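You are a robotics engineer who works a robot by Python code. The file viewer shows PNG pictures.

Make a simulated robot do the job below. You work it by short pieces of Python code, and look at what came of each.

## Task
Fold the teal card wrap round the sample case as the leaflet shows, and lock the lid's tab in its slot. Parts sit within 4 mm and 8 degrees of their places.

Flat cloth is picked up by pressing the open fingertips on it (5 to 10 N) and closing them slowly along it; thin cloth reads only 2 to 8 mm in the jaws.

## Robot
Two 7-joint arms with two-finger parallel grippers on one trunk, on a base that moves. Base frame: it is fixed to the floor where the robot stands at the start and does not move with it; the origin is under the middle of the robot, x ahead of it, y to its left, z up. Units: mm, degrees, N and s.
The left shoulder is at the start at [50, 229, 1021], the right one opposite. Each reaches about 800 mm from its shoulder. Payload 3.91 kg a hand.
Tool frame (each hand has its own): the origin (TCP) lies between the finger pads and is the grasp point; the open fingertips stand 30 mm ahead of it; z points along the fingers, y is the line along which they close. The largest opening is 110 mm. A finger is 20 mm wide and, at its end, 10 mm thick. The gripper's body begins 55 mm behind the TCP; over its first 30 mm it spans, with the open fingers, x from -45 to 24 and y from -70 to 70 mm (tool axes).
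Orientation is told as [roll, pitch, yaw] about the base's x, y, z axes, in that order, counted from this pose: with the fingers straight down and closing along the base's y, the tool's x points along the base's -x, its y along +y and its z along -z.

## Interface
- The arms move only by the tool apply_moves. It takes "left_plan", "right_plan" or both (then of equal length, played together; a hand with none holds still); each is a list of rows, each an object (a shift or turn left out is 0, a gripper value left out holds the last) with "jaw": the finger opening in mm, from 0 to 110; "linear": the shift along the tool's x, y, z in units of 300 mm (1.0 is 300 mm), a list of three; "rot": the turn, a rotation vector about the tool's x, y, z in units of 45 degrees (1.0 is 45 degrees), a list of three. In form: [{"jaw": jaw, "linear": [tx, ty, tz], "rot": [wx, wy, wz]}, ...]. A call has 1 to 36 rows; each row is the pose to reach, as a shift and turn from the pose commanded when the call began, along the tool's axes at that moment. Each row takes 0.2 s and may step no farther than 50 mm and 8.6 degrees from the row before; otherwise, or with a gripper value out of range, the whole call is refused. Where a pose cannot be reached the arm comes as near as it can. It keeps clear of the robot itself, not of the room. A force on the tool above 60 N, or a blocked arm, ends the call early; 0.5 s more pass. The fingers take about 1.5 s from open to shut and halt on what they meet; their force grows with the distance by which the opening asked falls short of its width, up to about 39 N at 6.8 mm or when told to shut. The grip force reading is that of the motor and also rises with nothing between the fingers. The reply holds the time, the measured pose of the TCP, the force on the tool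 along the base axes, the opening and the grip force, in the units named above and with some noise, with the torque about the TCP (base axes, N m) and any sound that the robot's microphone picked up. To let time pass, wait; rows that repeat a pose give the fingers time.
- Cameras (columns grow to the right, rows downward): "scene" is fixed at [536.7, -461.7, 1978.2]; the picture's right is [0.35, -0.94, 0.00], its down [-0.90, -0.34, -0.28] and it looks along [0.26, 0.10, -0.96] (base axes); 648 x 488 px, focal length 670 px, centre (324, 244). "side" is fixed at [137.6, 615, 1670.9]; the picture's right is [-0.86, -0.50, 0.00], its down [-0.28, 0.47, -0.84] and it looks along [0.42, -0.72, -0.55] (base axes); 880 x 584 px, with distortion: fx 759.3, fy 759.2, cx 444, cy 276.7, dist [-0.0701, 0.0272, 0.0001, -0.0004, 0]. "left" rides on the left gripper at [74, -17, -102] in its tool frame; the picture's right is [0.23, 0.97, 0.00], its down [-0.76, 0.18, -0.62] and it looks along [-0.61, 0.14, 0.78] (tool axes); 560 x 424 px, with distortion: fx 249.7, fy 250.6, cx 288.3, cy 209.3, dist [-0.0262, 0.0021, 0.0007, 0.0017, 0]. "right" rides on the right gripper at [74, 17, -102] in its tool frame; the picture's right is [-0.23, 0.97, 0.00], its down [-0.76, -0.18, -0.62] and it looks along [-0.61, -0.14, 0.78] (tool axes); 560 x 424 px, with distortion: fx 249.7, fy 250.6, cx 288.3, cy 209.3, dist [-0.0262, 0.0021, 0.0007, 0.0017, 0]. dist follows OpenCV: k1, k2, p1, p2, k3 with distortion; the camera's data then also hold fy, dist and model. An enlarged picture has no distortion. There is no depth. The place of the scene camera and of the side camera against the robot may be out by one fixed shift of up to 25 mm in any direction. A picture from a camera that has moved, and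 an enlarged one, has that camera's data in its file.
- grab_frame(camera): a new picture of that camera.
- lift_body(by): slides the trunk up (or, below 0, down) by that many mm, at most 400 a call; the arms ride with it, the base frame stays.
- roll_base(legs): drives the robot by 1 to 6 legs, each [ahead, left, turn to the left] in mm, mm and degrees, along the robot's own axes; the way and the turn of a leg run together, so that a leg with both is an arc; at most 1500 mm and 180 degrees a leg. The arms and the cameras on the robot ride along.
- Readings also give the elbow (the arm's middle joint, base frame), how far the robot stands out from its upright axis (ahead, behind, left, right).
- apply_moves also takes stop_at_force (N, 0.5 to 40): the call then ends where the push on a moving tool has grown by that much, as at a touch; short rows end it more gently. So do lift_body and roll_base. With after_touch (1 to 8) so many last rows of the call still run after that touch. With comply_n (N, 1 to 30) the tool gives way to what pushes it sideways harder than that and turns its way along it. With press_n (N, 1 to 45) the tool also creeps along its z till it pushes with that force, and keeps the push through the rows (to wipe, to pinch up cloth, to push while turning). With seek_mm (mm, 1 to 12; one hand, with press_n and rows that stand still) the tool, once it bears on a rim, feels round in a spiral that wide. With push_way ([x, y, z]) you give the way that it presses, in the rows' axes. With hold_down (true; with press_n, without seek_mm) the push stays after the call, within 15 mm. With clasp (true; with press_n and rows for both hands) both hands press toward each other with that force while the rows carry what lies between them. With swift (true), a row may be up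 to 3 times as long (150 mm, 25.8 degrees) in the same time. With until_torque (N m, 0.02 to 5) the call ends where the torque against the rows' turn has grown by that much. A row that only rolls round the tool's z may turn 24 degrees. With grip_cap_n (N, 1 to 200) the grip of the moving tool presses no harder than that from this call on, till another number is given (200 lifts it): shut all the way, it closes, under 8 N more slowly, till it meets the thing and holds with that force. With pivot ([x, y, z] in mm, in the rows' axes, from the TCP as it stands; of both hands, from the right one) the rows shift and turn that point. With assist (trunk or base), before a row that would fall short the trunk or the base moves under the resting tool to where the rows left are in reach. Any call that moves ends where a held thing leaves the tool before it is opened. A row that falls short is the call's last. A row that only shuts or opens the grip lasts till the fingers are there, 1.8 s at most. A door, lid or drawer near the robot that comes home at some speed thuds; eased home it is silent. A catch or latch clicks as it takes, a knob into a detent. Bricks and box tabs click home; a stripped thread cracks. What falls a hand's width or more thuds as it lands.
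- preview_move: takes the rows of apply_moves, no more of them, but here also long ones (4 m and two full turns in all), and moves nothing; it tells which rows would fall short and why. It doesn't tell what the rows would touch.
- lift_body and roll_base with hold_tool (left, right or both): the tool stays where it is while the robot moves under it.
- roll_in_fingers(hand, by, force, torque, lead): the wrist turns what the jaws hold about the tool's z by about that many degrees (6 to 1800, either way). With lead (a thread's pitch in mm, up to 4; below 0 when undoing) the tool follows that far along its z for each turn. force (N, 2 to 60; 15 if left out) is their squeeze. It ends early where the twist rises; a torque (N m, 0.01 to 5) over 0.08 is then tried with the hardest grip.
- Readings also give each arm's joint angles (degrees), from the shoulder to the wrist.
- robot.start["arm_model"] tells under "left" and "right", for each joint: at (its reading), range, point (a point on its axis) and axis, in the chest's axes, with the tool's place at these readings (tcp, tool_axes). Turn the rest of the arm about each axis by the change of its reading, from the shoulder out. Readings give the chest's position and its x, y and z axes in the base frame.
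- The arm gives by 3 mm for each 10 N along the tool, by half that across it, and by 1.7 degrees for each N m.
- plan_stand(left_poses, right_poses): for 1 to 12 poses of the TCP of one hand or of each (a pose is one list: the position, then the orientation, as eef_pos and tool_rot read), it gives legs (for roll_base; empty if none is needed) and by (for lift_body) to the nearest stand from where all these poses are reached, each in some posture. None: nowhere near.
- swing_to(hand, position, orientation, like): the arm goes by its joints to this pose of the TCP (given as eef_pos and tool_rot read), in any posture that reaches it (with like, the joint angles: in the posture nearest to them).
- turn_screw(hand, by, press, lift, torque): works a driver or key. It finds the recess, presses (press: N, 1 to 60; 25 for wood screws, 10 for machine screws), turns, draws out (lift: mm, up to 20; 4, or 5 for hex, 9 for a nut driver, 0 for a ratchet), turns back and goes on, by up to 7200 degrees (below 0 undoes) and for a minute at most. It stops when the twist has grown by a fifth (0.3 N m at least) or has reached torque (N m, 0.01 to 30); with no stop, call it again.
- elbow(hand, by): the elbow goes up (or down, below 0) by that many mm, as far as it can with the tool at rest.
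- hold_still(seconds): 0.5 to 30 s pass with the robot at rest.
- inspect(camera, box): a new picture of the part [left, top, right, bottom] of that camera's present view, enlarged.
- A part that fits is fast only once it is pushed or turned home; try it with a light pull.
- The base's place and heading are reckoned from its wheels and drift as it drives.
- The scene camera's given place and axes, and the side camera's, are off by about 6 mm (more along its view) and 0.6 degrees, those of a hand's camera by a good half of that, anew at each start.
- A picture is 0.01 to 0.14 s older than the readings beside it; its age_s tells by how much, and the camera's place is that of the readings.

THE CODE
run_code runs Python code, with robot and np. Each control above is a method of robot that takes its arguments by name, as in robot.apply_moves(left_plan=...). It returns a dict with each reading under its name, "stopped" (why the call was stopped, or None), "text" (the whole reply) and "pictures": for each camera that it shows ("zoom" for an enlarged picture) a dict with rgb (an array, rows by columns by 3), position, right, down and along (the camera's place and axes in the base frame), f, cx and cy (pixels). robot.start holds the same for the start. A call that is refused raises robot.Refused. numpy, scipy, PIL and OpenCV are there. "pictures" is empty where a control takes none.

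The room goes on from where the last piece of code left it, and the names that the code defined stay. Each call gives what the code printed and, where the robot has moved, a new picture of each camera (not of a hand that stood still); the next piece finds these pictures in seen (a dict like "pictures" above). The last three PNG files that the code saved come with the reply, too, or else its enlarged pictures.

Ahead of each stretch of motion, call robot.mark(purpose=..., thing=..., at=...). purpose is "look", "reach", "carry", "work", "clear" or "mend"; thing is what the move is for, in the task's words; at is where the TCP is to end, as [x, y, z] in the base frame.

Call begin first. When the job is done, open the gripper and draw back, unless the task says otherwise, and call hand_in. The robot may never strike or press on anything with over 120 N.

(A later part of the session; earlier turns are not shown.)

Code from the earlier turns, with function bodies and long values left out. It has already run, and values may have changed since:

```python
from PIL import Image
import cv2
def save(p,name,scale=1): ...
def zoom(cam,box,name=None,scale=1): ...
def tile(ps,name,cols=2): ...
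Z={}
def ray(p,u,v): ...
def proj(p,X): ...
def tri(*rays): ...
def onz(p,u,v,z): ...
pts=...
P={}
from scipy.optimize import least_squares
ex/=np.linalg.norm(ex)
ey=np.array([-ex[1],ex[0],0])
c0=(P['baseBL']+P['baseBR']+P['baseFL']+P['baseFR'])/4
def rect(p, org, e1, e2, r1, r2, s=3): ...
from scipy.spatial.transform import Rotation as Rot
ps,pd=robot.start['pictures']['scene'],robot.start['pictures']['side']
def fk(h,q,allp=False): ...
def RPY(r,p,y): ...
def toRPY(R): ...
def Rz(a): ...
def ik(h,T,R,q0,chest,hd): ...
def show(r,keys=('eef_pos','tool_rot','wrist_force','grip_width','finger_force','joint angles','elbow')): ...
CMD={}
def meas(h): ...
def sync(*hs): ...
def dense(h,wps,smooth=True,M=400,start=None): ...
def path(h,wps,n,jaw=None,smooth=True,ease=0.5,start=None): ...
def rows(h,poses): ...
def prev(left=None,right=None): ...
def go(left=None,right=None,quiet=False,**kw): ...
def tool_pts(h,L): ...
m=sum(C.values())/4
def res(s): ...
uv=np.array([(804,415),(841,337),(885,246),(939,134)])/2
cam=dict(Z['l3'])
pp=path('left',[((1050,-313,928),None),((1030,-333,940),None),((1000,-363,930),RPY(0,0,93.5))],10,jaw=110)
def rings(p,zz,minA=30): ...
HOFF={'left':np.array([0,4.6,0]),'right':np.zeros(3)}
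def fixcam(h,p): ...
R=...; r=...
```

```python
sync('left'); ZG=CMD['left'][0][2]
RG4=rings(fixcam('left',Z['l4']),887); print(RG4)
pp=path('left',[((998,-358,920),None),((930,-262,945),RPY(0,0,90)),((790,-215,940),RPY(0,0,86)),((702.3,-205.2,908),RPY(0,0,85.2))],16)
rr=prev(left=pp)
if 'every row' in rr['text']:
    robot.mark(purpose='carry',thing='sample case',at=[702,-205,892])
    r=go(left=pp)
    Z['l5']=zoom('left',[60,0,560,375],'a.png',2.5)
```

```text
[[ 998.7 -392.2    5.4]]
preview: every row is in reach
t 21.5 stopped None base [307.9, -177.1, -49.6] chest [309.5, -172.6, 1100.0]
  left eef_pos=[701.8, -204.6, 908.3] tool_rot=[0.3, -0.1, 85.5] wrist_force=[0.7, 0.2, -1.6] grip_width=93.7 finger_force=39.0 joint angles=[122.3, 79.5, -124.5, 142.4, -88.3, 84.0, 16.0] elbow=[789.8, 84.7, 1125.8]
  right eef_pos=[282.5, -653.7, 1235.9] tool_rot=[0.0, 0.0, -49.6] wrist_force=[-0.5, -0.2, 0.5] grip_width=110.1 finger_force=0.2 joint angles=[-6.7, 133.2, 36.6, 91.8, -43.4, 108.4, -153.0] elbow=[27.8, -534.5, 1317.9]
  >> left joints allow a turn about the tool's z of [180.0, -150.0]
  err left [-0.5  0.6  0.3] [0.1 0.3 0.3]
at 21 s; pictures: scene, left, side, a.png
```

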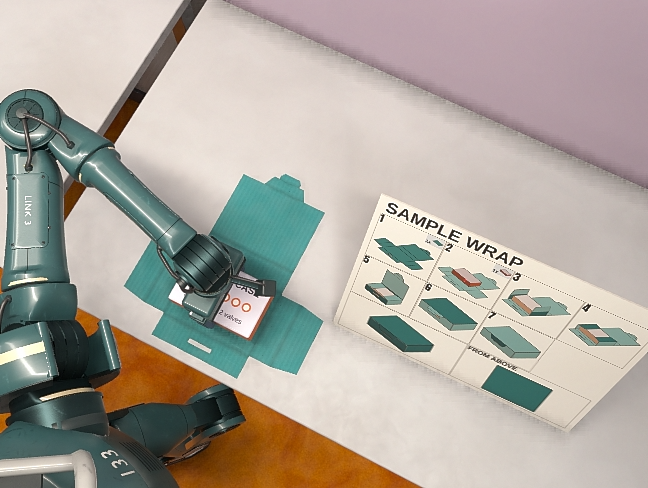

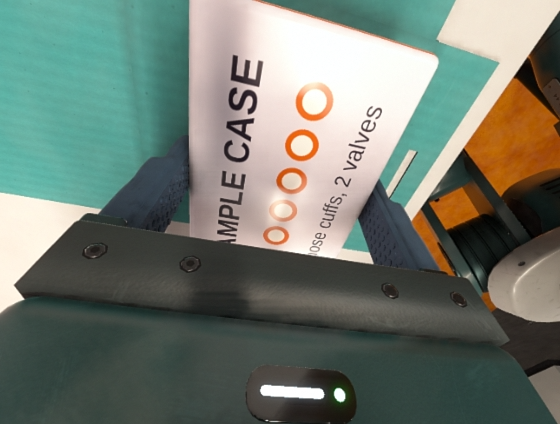

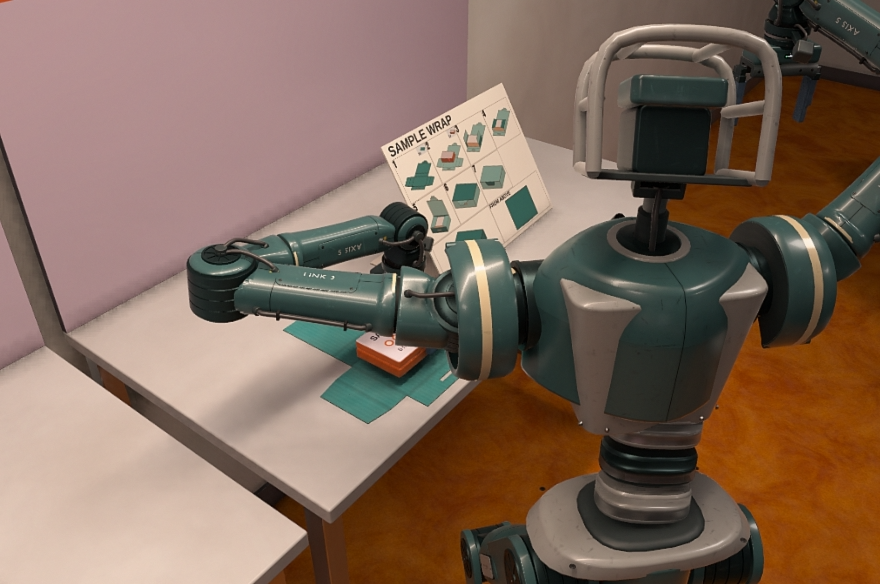

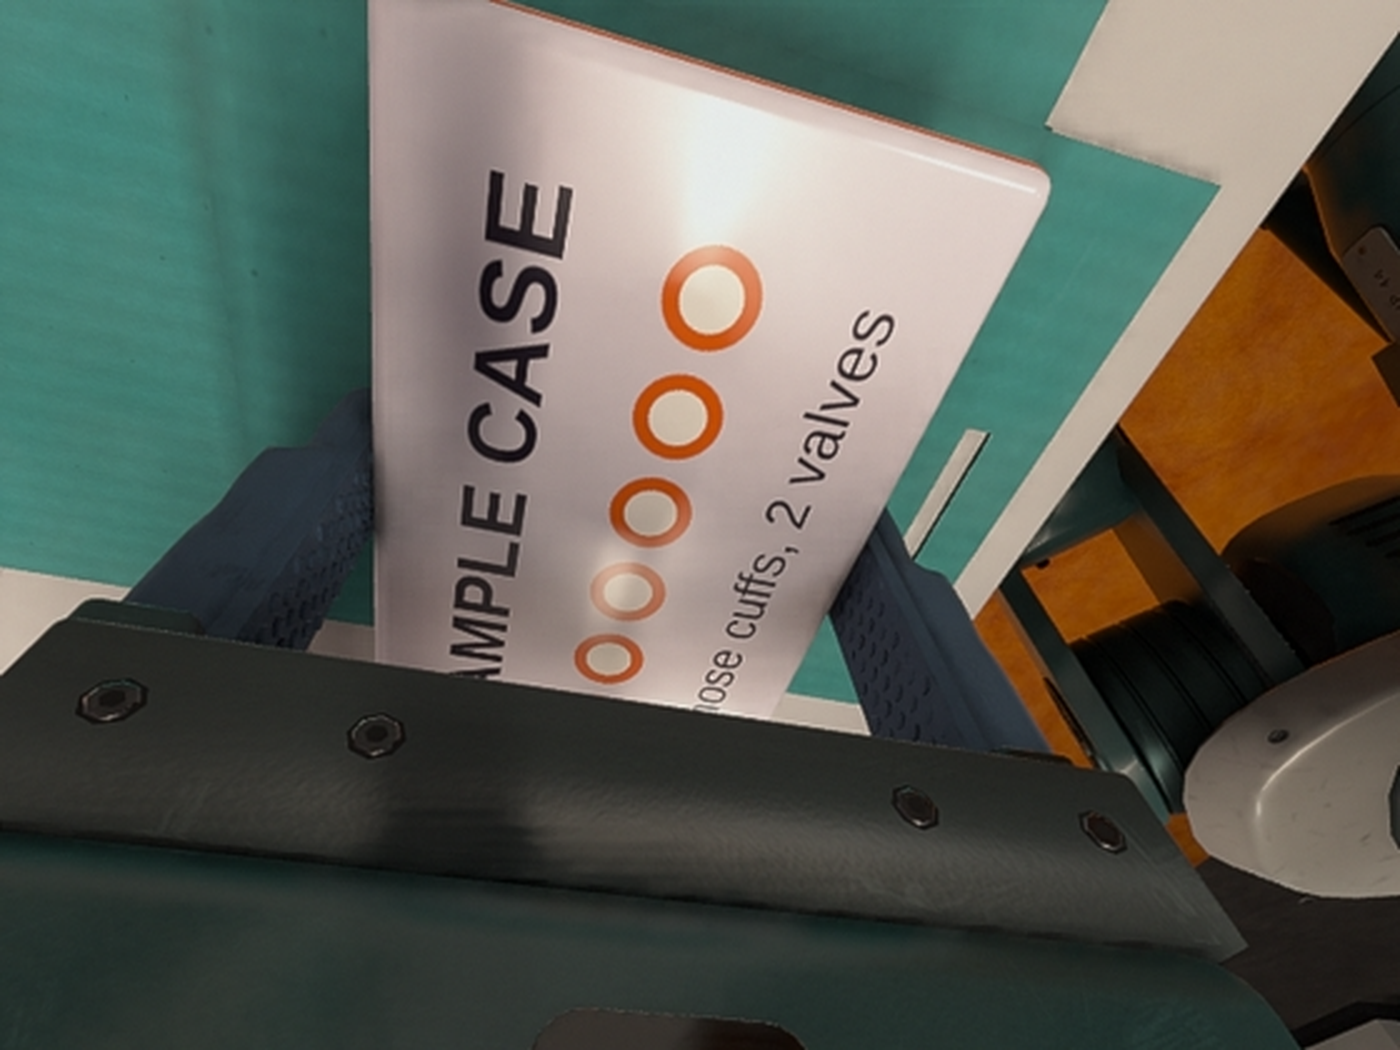

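```python
Z['s5']=zoom('scene',[160,260,280,350]); Z['d5']=zoom('side',[340,320,450,393])
hh=892.2+18-2.8   # case top (edge) in the fixed cameras' frame, with their tilt allowed for
a=rect(Z['s5'],np.array([c0[0],c0[1],hh]),ex,ey,(-60,70),(-95,95),6); b=rect(Z['d5'],np.array([c0[0],c0[1],hh]),ex,ey,(-60,70),(-95,95),6)
tile([a,b],'a.png',1)
tile([Z['s5'],Z['d5']],'b.png')
cam=fixcam('left',Z['l5'])
for k,uv in (('baseFR',(1047,127)),('frontR',(1220,185)),('slotR_in',(967,429)),('slotR_out',(991,432))): print(k,onz(cam,uv[0]/2.5,uv[1]/2.5,851.5))
print([onz(cam,u/2.5,v/2.5,905) for u,v in ((712,298),(678,417),(650,512),(627,592),(608,658))], onz(cam,1053/2.5,170/2.5,903))
```

```text
baseFR [ 628.8 -279.   851.5]
frontR [ 588.6 -275.1  851.5]
slotR_in [ 615.8 -216.9  851.5]
slotR_out [ 609.3 -217.   851.5]
[array([ 694.4, -252.1,  905. ]), array([ 696. , -232.9,  905. ]), array([ 697.7, -214. ,  905. ]), array([ 699.4, -194.7,  905. ]), array([ 701. , -175.8,  905. ])] [ 651.8 -274.6  903. ]
at 21 s; pictures: a.png, b.png
```

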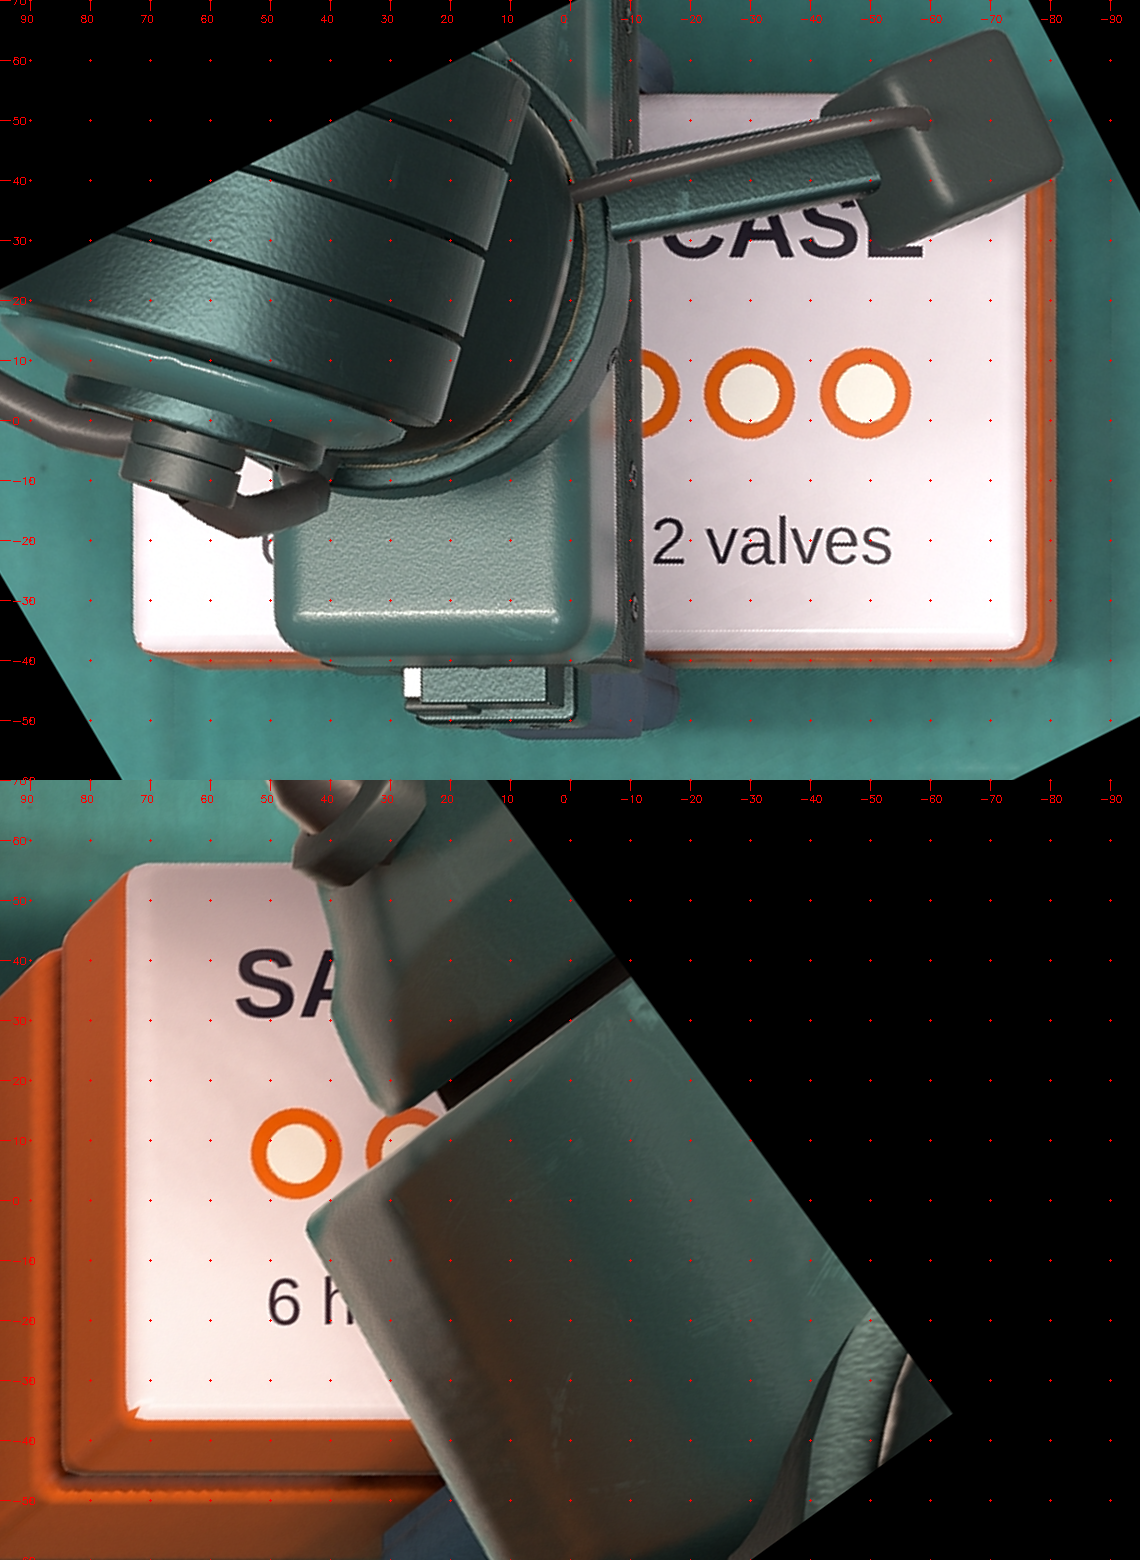

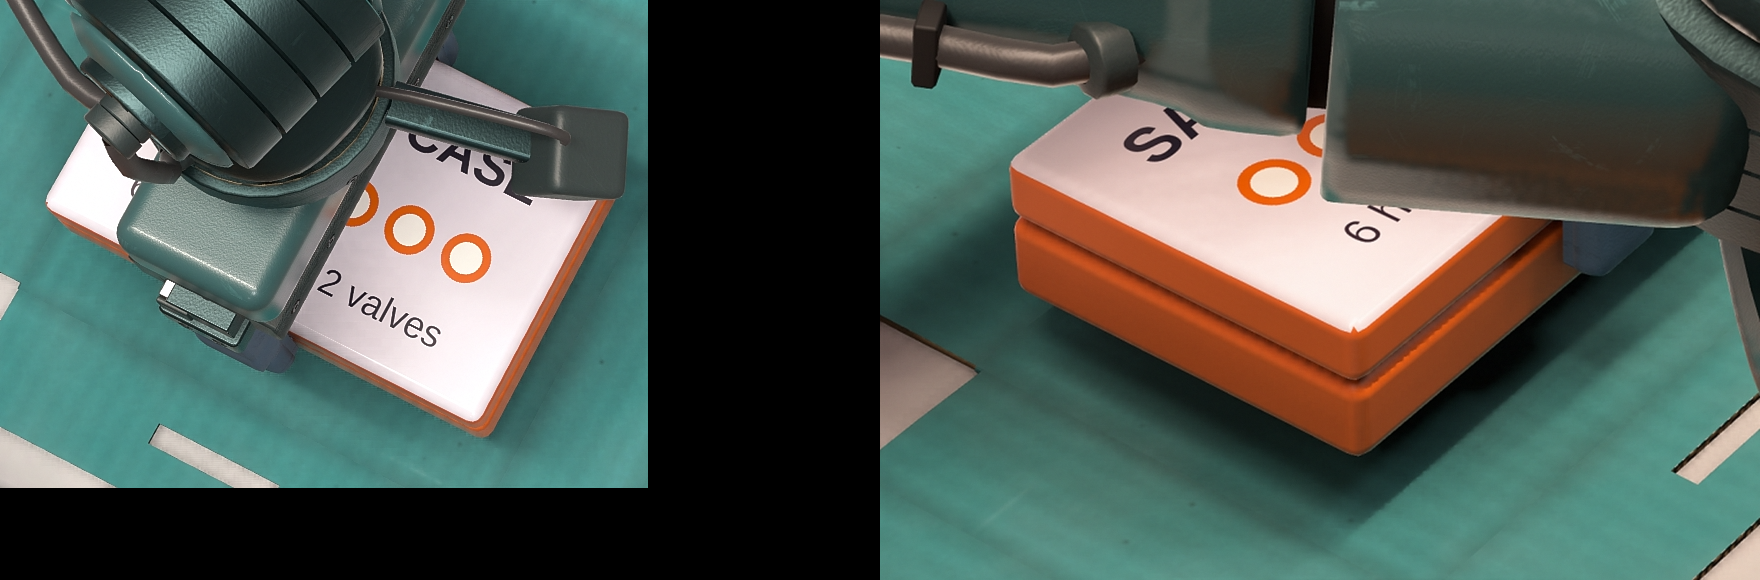

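```python
p,R=CMD['left']; t=p+[-3.0,1.5,0]
robot.mark(purpose='carry',thing='sample case',at=[699,-203,892])
pp=[(np.r_[(p+(t-p)*a)[:2],z],R,None) for a,z in ((0.4,904),(0.8,900),(1,896.5),(1,894),(1,892.8),(1,891.8),(1,890.8),(1,889.8),(1,888.8))]
r=go(left=pp,stop_at_force=3)
Z['s6']=zoom('scene',[160,260,280,350]); Z['d6']=zoom('side',[340,320,450,393])
# fixed cameras refitted in a table frame (u,v,w): origin under the base panel's middle
TH=1.6
BM={'lidL':(223.35,81.6),'lidR':(223.35,-81.6),'baseBL':(58.5,82.3),'baseBR':(58.5,-82.3),'flapLB':(49.6,166.4),'flapLF':(-49.6,166.4),'baseFL':(-58.5,82.3),'frontL':(-98.85,81.8),'frontR':(-98.85,-81.8),'baseFR':(-58.5,-82.3),'flapRF':(-49.6,-166.4),'flapRB':(49.6,-166.4),'tabL':(243.9,29.6),'tabR':(243.9,-29.6)}
Rt=np.array([ex,ey,[0,0,1.]]); FC={}
for name,key,i,sc in (('scene','s_blank',0,2),('side','d_blank',1,1.5)):
    p0=Z[key]; pos=Rt@(p0['position']-c0)+[0,0,TH]; ax=np.array([p0['right'],p0['down'],p0['along']])@Rt.T
    def mk(s,p0=p0,pos=pos,ax=ax):
        a=ax@Rot.from_rotvec(np.radians(s[3:])).as_matrix().T; c=dict(p0); c.update(position=pos+s[:3],right=a[0],down=a[1],along=a[2]); return c
    X=np.array([BM[k]+(TH,) for k in pts]); uv=np.array([pts[k][i] for k in pts])/sc
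    o=least_squares(lambda s:np.r_[(proj(mk(s),X)-uv).ravel()/0.6,s[:3]/5,s[3:]/0.4],np.zeros(6)); print(name,np.round(o.x,2).tolist(),np.abs(o.fun).max())
    c=mk(o.x); FC[name]={k:c[k] for k in ('position','right','down','along')}
def tc(name,p):
    c=dict(p); c.update(FC[name]); return c
E1,E2,E3=np.eye(3)
tile([rect(tc(n,Z[k]),np.array([0,0,36.]),E1,E2,(-65,70),(-95,95),6) for n,k in (('scene','s6'),('side','d6'))],'a.png',1)
```

```text
t 23.8 stopped stopped in row 9 (left hand): the force on the tool changed by as much as was asked; the commanded pose now lies on the row's line, as far along as the tool got base [307.9, -177.1, -49.6] chest [309.4, -172.5, 1099.9]
  left eef_pos=[699.1, -203.8, 892.8] tool_rot=[0.3, 0.0, 85.5] wrist_force=[0.0, 0.0, -1.7] grip_width=93.7 finger_force=39.0 joint angles=[119.5, 79.3, -125.8, 142.9, -91.9, 81.7, 17.0] elbow=[788.6, 83.2, 1126.4]
  right eef_pos=[282.4, -653.7, 1235.9] tool_rot=[0.0, 0.0, -49.6] wrist_force=[-0.1, -0.6, 0.8] grip_width=110.1 finger_force=0.0 joint angles=[-6.8, 133.2, 36.6, 91.8, -43.4, 108.4, -153.0] elbow=[28.7, -533.6, 1316.0]
  >> left joints allow a turn about the tool's z of [190.0, -150.0]
  >> stopped in row 9 (left hand) the force on the tool changed by as much as was asked; the commanded pose now lies on the row's line, as far along as the tool got
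scene [4.05, -0.04, 0.06, 0.03, 0.14, 0.06] 1.0832908458808297
side [5.73, -1.83, 5.13, 0.03, 0.48, 0.04] 1.57961021081519
at 24 s; pictures: scene, left, side, a.png
```

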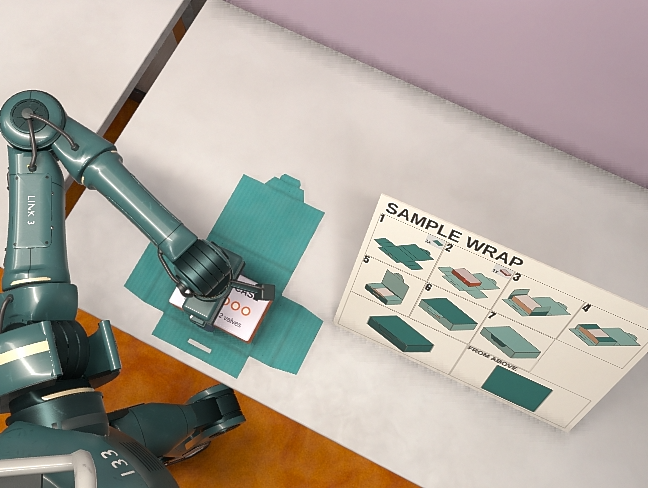

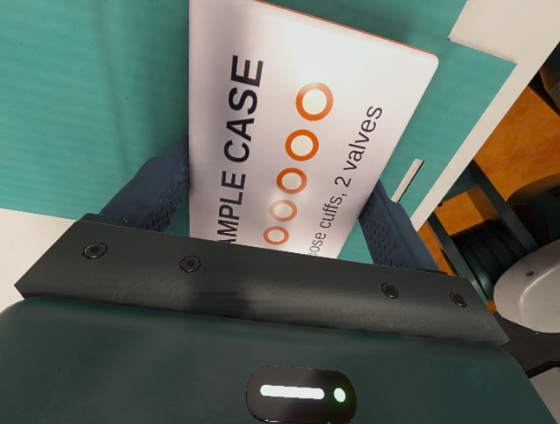

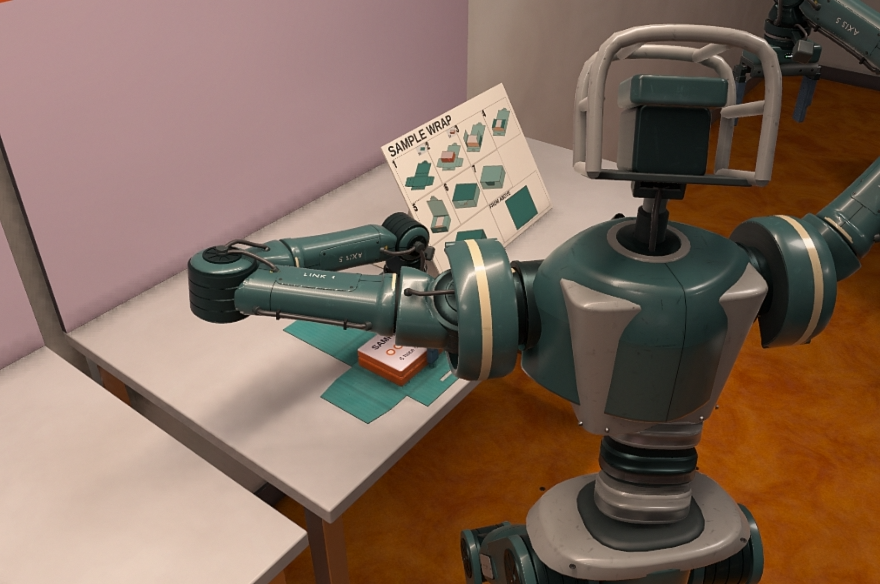

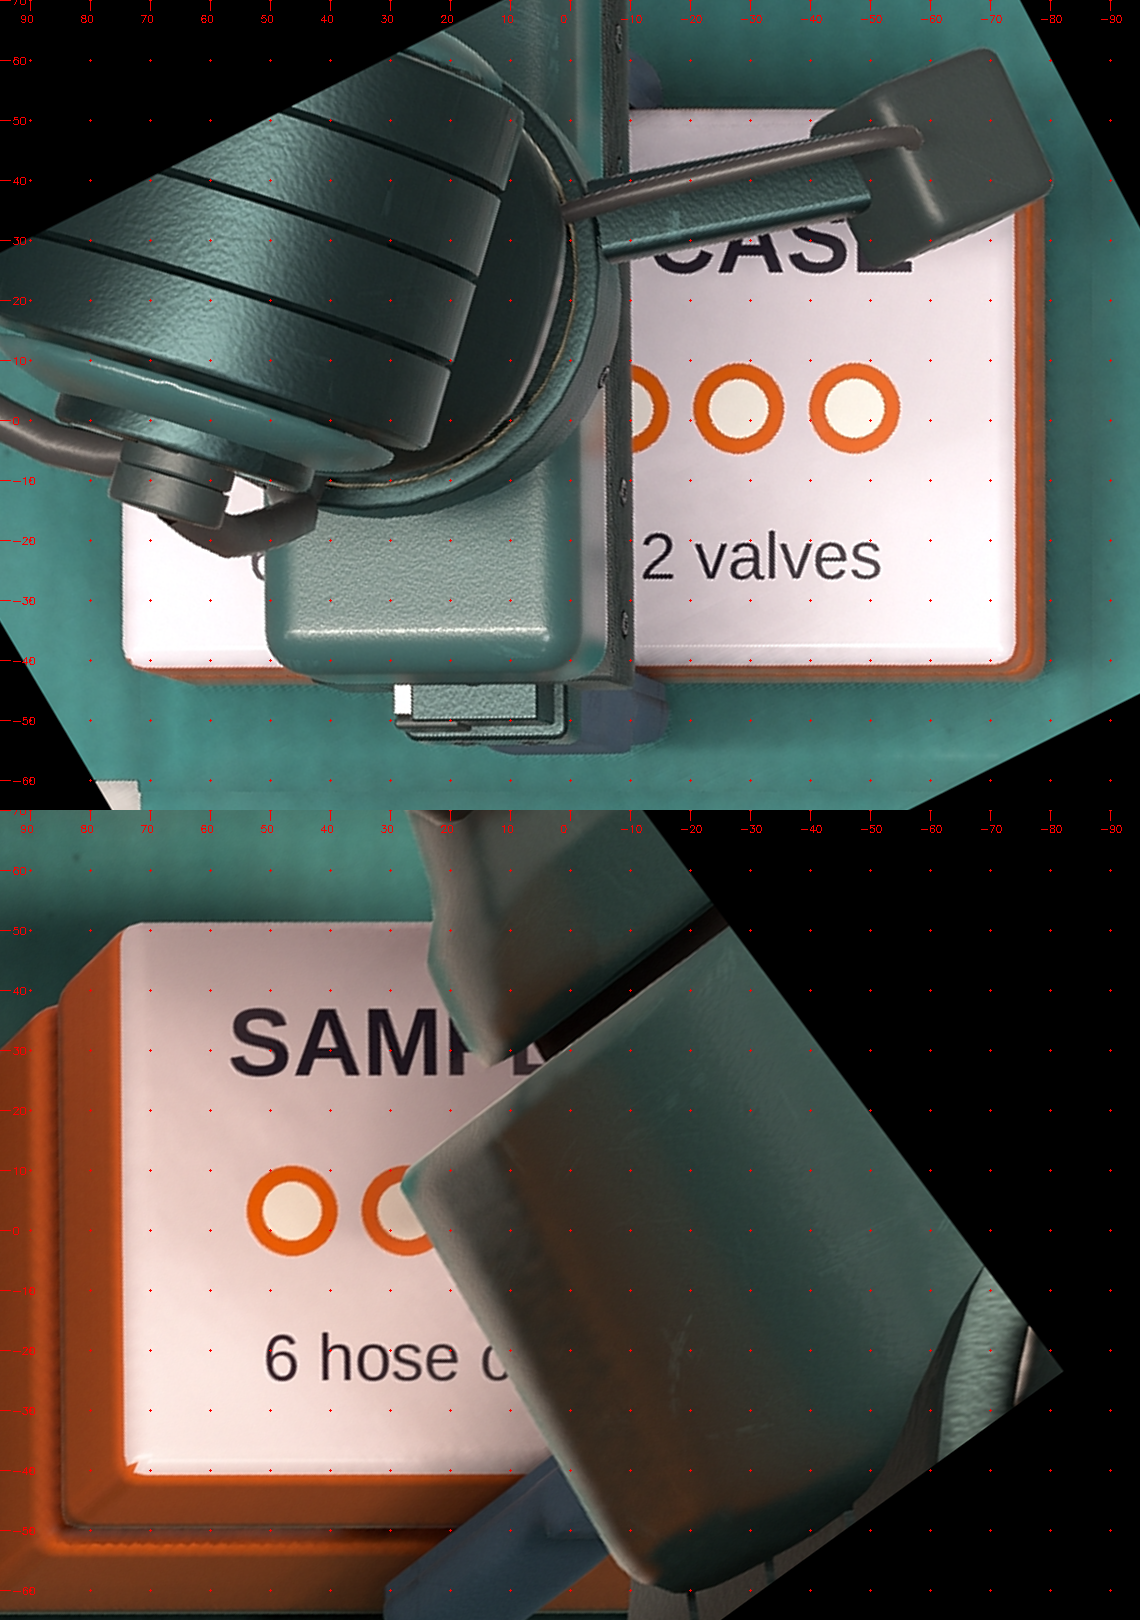

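```python
sc=tc('scene',seen['scene'])
for z in (-800,-700,-500): 
    X=onz(sc,243,420,z); X2=onz(sc,225,385,z); print(z,X,X2,np.linalg.norm(X[:2]-[-387,-5]),np.linalg.norm(X2[:2]-[-387,-5]))
p,R=CMD['left']
robot.mark(purpose='clear',thing='sample case',at=[699,-204,935])
r=go(left=[(p+[0,0,-0.7],R,None)],quiet=True)
p,R=CMD['left']
r=go(left=[(p,R,106)],quiet=True); print(r['left_grip_width'],r['stopped'])
r=go(left=path('left',[(p+[0,0,43],None)],4))
zoom('scene',[160,260,280,350],'a.png')
```

```text
-800 [-176.2  -27.4 -800. ] [-115.2   63.6 -800. ] 212.0119921507715 280.29192303801045
-700 [-173.3  -39.3 -700. ] [-115.5   47.1 -700. ] 216.45611339972703 276.4531860881828
-500 [-167.5  -62.9 -500. ] [-116.   14. -500.] 227.0430122381036 271.6499385528635
  err left [-1.7  0.9  0.3] [-0.1 -0.1 -0.1]
  err left [-1.5 -0.3 -1.2] [ 0.3  0.1 -0.2]
106.0 None
t 26.5 stopped None base [307.9, -177.1, -49.6] chest [309.3, -172.5, 1100.0]
  left eef_pos=[697.4, -204.6, 933.4] tool_rot=[0.3, -0.3, 85.4] wrist_force=[0.0, 0.8, -0.7] grip_width=106.0 finger_force=0.0 joint angles=[124.2, 79.4, -119.8, 142.9, -82.8, 87.8, 16.7] elbow=[789.6, 80.7, 1132.9]
  right eef_pos=[282.3, -653.7, 1235.9] tool_rot=[0.0, 0.0, -49.6] wrist_force=[0.8, 0.3, 0.3] grip_width=110.1 finger_force=0.0 joint angles=[-6.8, 133.2, 36.6, 91.8, -43.4, 108.4, -153.0] elbow=[29.6, -533.6, 1316.5]
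  >> left joints allow a turn about the tool's z of [180.0, -150.0]
  err left [-1.7 -0.8 -1.7] [ 0.3 -0.  -0.1]
at 26 s; pictures: scene, left, side, a.png
```

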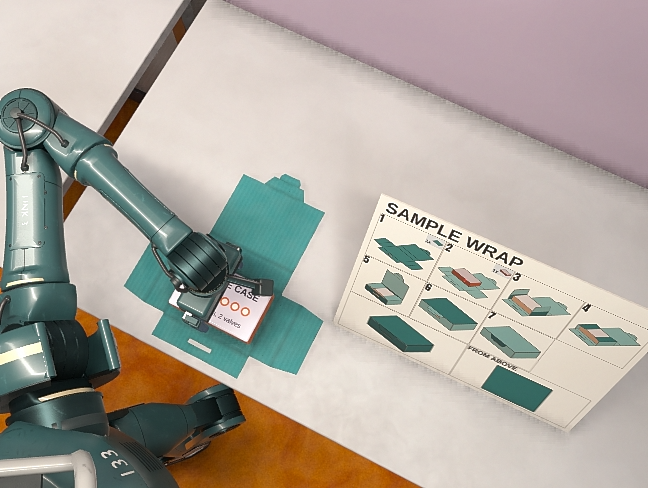

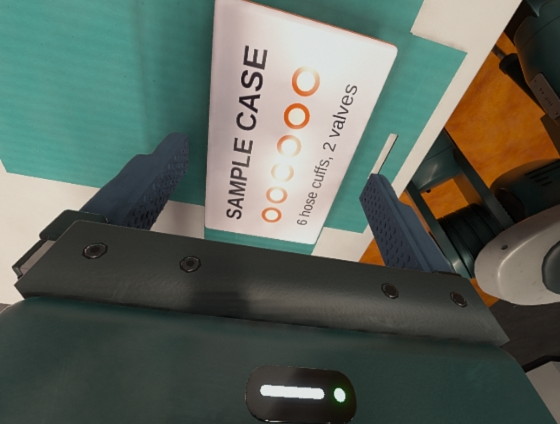

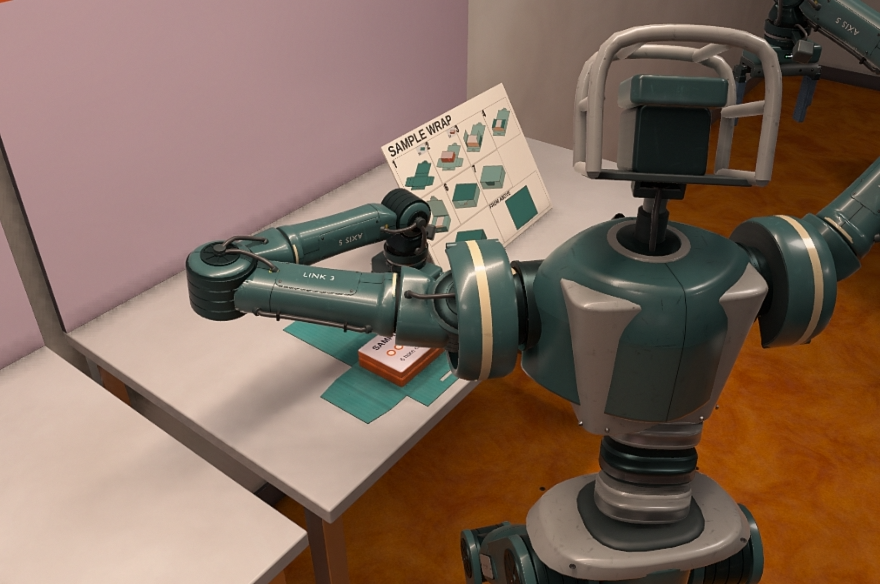

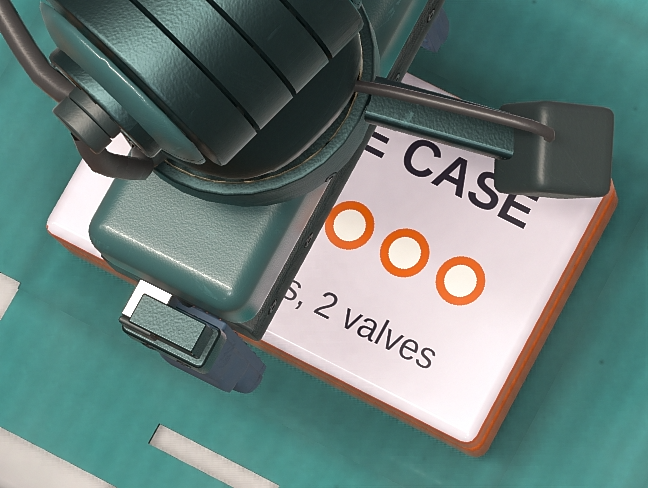

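```python
robot.mark(purpose='reach',thing='side flaps of the card wrap',at=[711,-25,882])
r=robot.roll_base(legs=[[0,0,45]]); show(r); sync()
Z['s7']=zoom('scene',[160,260,280,350])
Image.fromarray(rect(tc('scene',Z['s7']),np.array([0,0,36.]),E1,E2,(-65,70),(-95,95),6)).save('a.png')
Z['l7']=zoom('left',[0,0,560,330],'b.png',2.5)
for k,uv in (('L back',(440,348)),('L front',(292,607)),('R back',(994,625)),('R front',(853,895)),('lid root L',(588,294)),('lid root R',(948,476))): print(k,onz(tc('scene',Z['s_blank']),uv[0]/2,uv[1]/2,TH))
```

```text
t 29.0 stopped None base [308.7, -171.9, -5.2] chest [309.3, -172.7, 1100.0]
  left eef_pos=[610.0, 74.4, 933.5] tool_rot=[0.4, -0.3, 129.4] wrist_force=[0.2, -0.2, 0.7] grip_width=106.0 finger_force=0.0 joint angles=[124.2, 79.3, -119.8, 142.9, -82.8, 87.8, 16.7] elbow=[475.9, 344.8, 1134.9]
  right eef_pos=[622.7, -537.0, 1236.5] tool_rot=[0.1, 0.0, -5.6] wrist_force=[0.1, 0.2, 0.1] grip_width=110.1 finger_force=0.0 joint angles=[-6.8, 133.2, 36.6, 91.8, -43.4, 108.4, -153.0] elbow=[359.2, -628.1, 1315.3]
L back [ 57.8 121.9   1.6]
L front [-57.3 120.5   1.6]
R back [  57.4 -123.1    1.6]
R front [ -57.  -122.9    1.6]
lid root L [103.3  80.9   1.6]
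lid root R [101.6 -80.4   1.6]
at 29 s; pictures: scene, right, left, side, a.png, b.png
```

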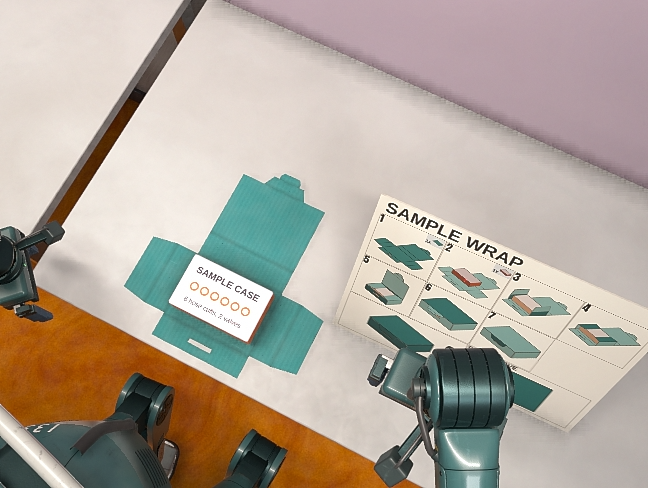

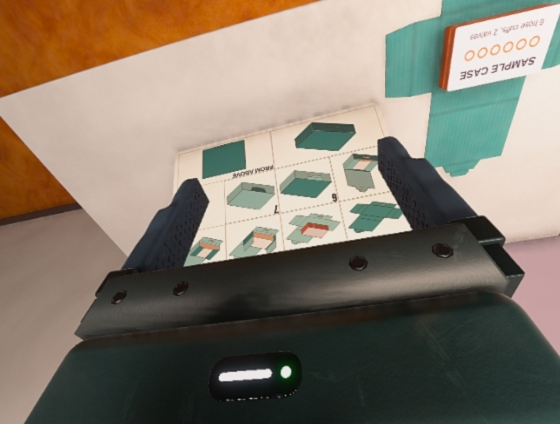

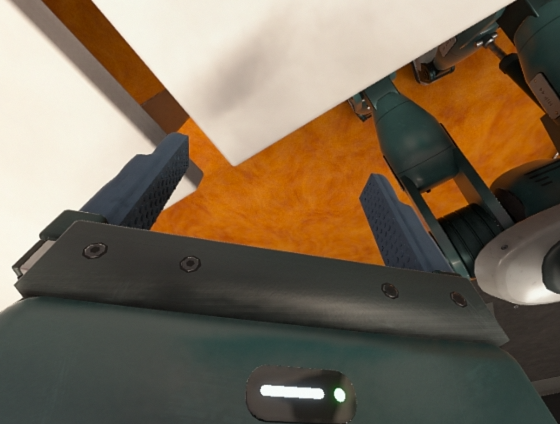

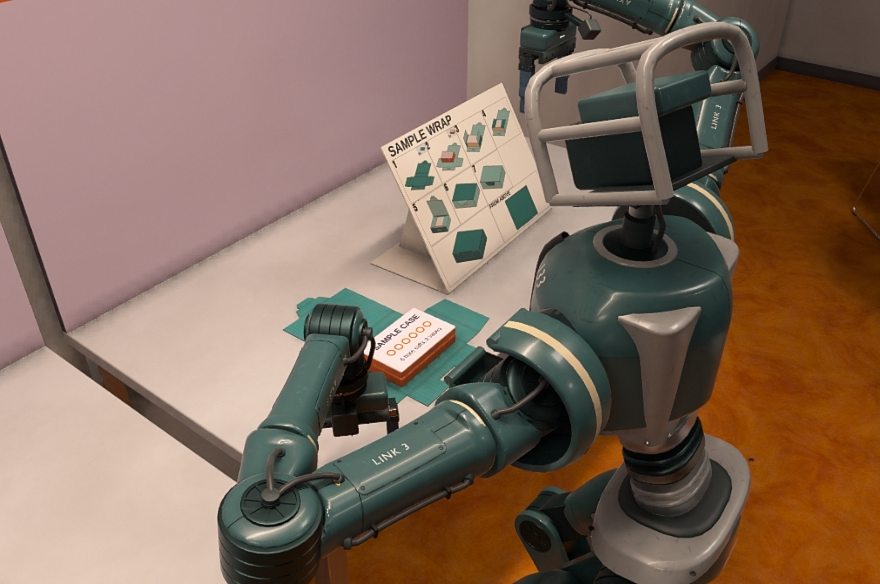

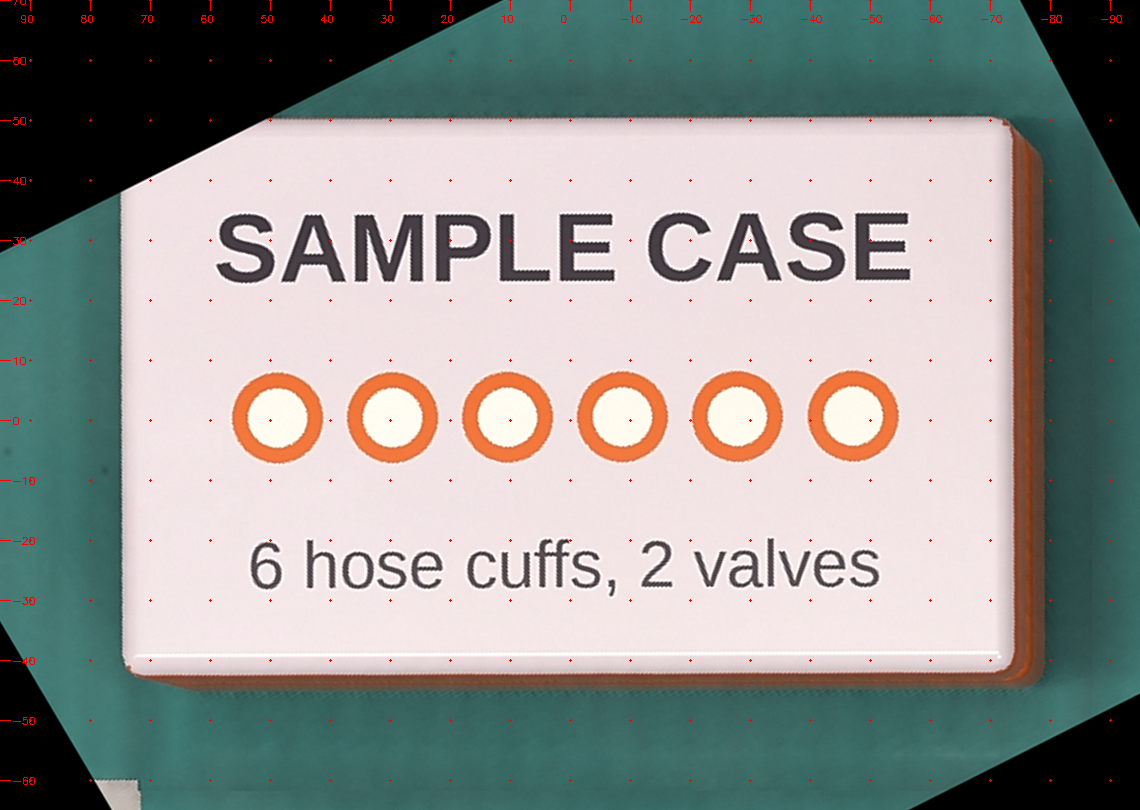

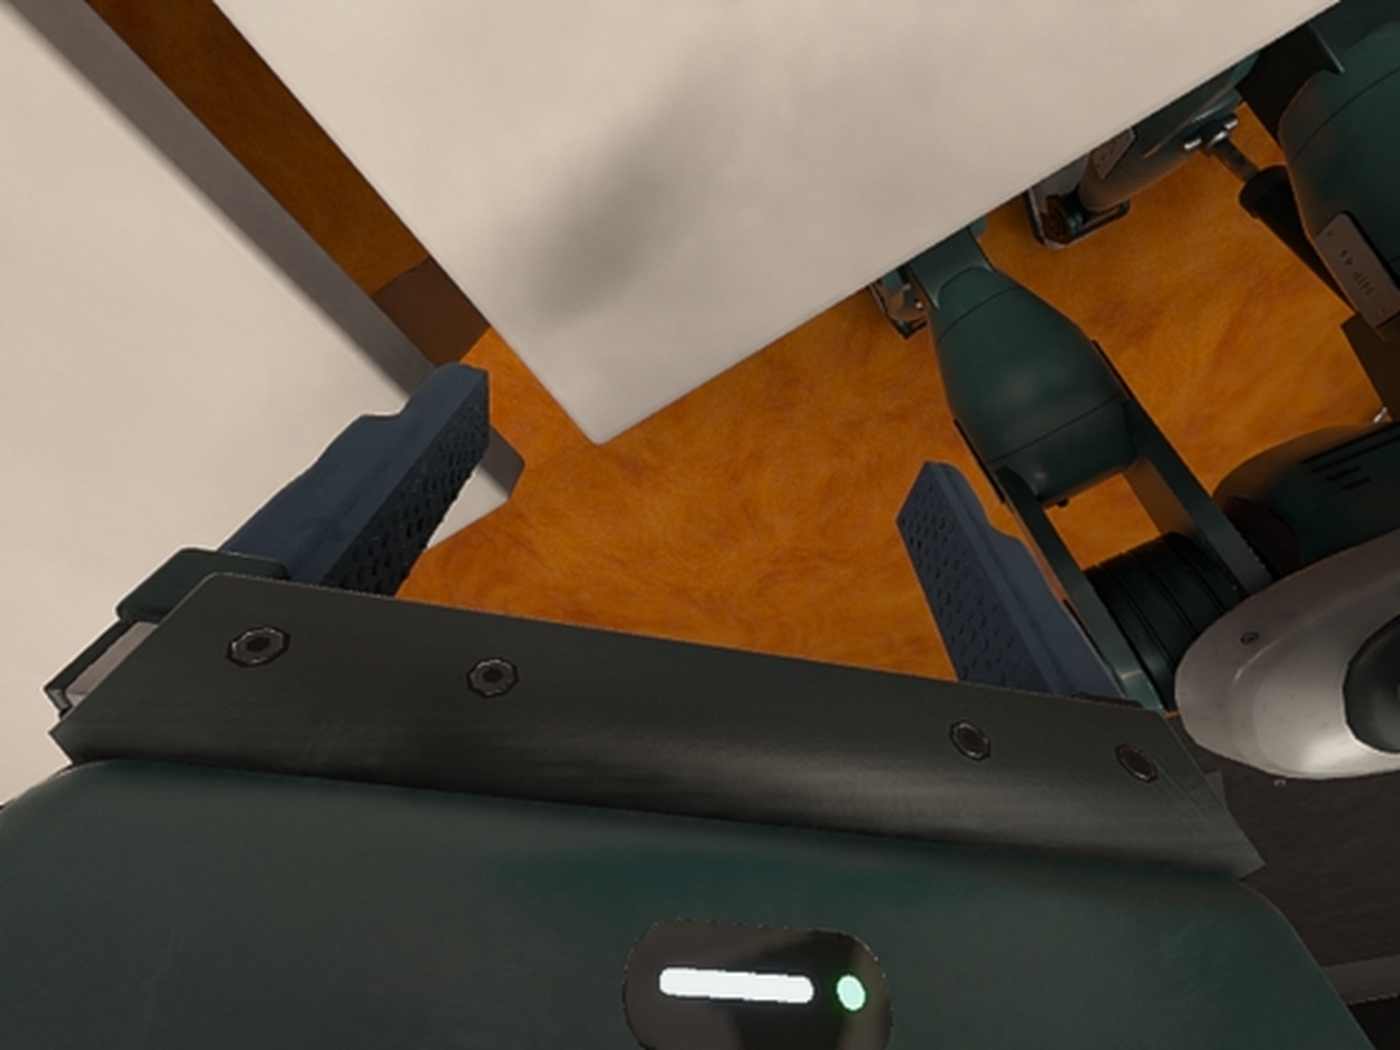

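```python
Z['sc']=zoom('scene',[10,255,90,315],'a.png')
cam=fixcam('left',Z['l7']); ZT=850.5
a=onz(cam,598/2.5,446/2.5,ZT-1); b=onz(cam,1339/2.5,0,ZT-1); c=onz(cam,214/2.5,0,ZT-1)
print(a,np.degrees(np.arctan2((a-b)[1],(a-b)[0]))-90,np.degrees(np.arctan2((c-a)[1],(c-a)[0])))
tcn=onz(tc('scene',ps),27.5,283,-1); print(tcn, onz(tc('side',pd),331,513,-1))
Z['r7']=zoom('right',[370,0,560,190],'b.png',2)
TO=np.array([694.,-204.,ZT]); TY=-4.8
def W(u,v,w): return TO+Rz(TY)@np.array([u,v,w],float)
def Tf(X): return (np.array(X,float)-TO)@Rz(TY)
print(Tf(a))
print(Tf(np.c_[rings(Z['r7'],888.5)[:,:2],np.full(6,888.5)]))
```

```text
[611.6 124.8 849.5] -5.6291363186548296 -5.5759354628522315
[-119.4  318.5   -1. ] [-119.9  322.1   -1. ]
[-109.6  320.7   -1. ]
[[  2.8  38.2  38. ]
 [  2.6  19.1  38. ]
 [  2.2   0.2  38. ]
 [  1.7 -18.6  38. ]
 [  1.4 -37.4  38. ]
 [  1.1 -56.6  38. ]]
at 29 s; pictures: a.png, b.png
```

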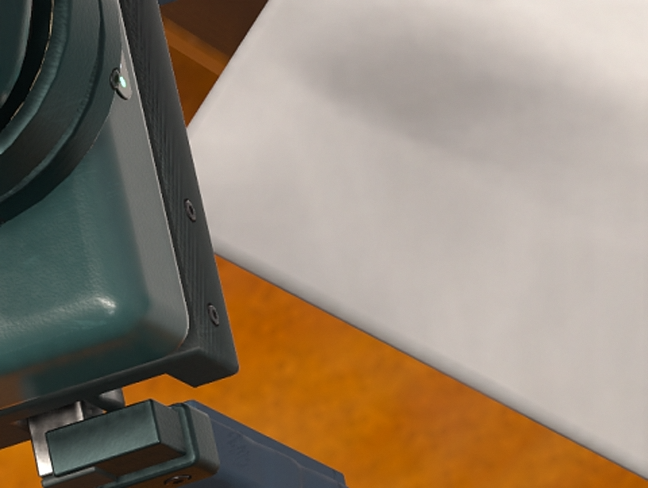

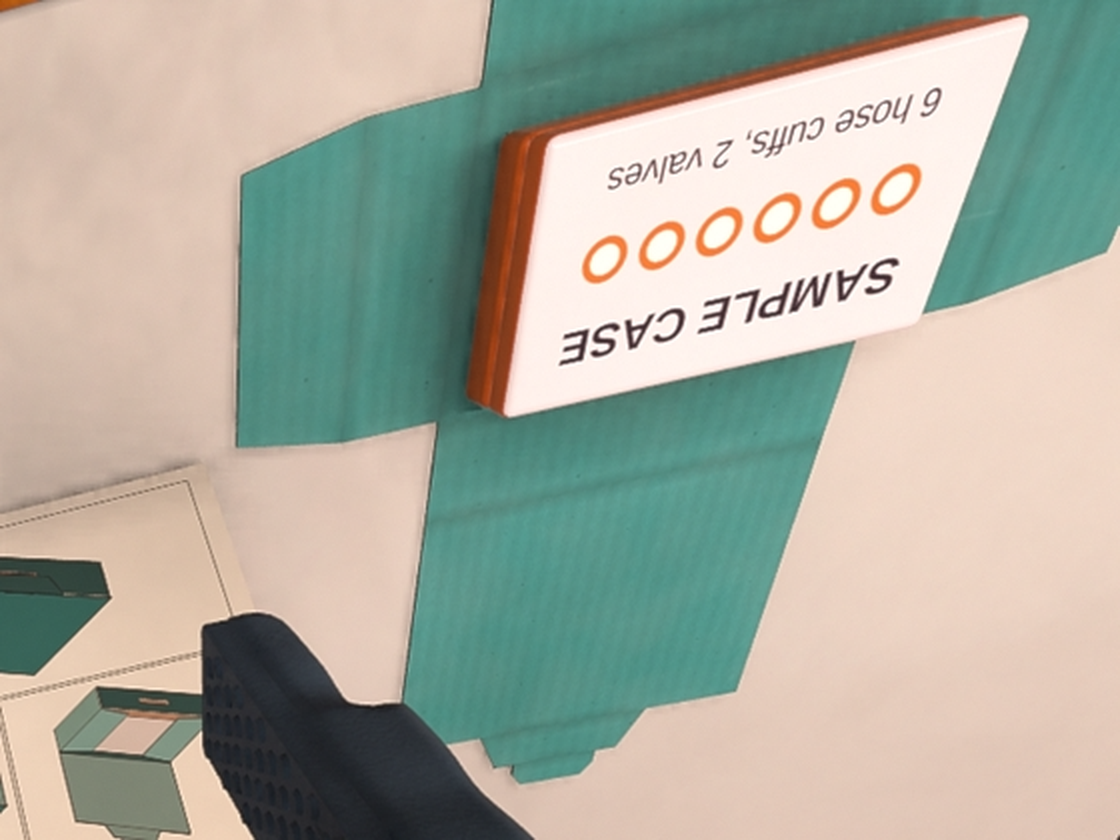

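```python
TO=np.array([696.,-208.,ZT]); TY=-5.9
def Rx(a): return Rot.from_euler('x',a,degrees=True).as_matrix()
def Ry(a): return Rot.from_euler('y',a,degrees=True).as_matrix()
def pose(uvw,Rt,pt=(0,0,30),jaw=None):
    R=Rz(TY)@Rt; return (W(*uvw)-R@np.array(pt,float),R,jaw)
SG={'left':1,'right':-1}
def side(h,v,w,lean=0,u=0,jaw=None):
    s=SG[h]; return pose((u,s*v,w),Rx(-s*lean)@RPY(0,0,90*s),(10,0,30),jaw)
def where(h,pt=(0,0,30)):
    p,R=meas(h); return Tf(p+R@np.array(pt,float))
pl_=path('left',[side('left',178,45,0,-12)[:2],side('left',174,12)[:2]],18,jaw=50)
pr_=path('right',[pose((-12,-200,110),RPY(0,0,-80))[:2],side('right',174,12)[:2]],18,jaw=50)
rr=prev(left=pl_,right=pr_)
if 'every row' in rr['text']:
    robot.mark(purpose='reach',thing='side flaps of the card wrap',at=[float(x) for x in side('left',167,0)[0]])
    r=go(left=pl_,right=pr_)
    Z['l8']=zoom('left',[130,20,450,260]); Z['r8']=zoom('right',[130,20,450,260]); 
    save(Z['l8'],'a.png',2); save(Z['r8'],'b.png',2)
```

```text
preview: every row is in reach
t 33.0 stopped None base [308.8, -171.8, -5.2] chest [309.3, -172.5, 1099.9]
  left eef_pos=[713.7, -25.3, 892.6] tool_rot=[-0.1, -0.4, 84.2] wrist_force=[0.6, -0.2, 0.0] grip_width=50.7 finger_force=0.0 joint angles=[109.1, 47.7, -116.0, 119.6, -84.5, 74.0, -22.0] elbow=[615.8, 243.1, 1164.2]
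  right eef_pos=[676.5, -390.8, 893.4] tool_rot=[0.0, -0.4, -96.1] wrist_force=[-0.7, 0.5, -0.2] grip_width=49.4 finger_force=0.0 joint angles=[-53.3, 143.2, 41.9, 119.7, -73.5, 57.1, -24.0] elbow=[532.0, -603.8, 1239.0]
  >> left joints allow a turn about the tool's z of [150.0, -200.0]
  >> right joints allow a turn about the tool's z of [190.0, -150.0]
  err left [-1.2 -0.3  0.1] [ 0.4 -0.1  0.1]
  err right [-0.6  0.2  0.9] [-0.4  0.  -0.2]
at 33 s; pictures: scene, right, left, side, a.png, b.png
```

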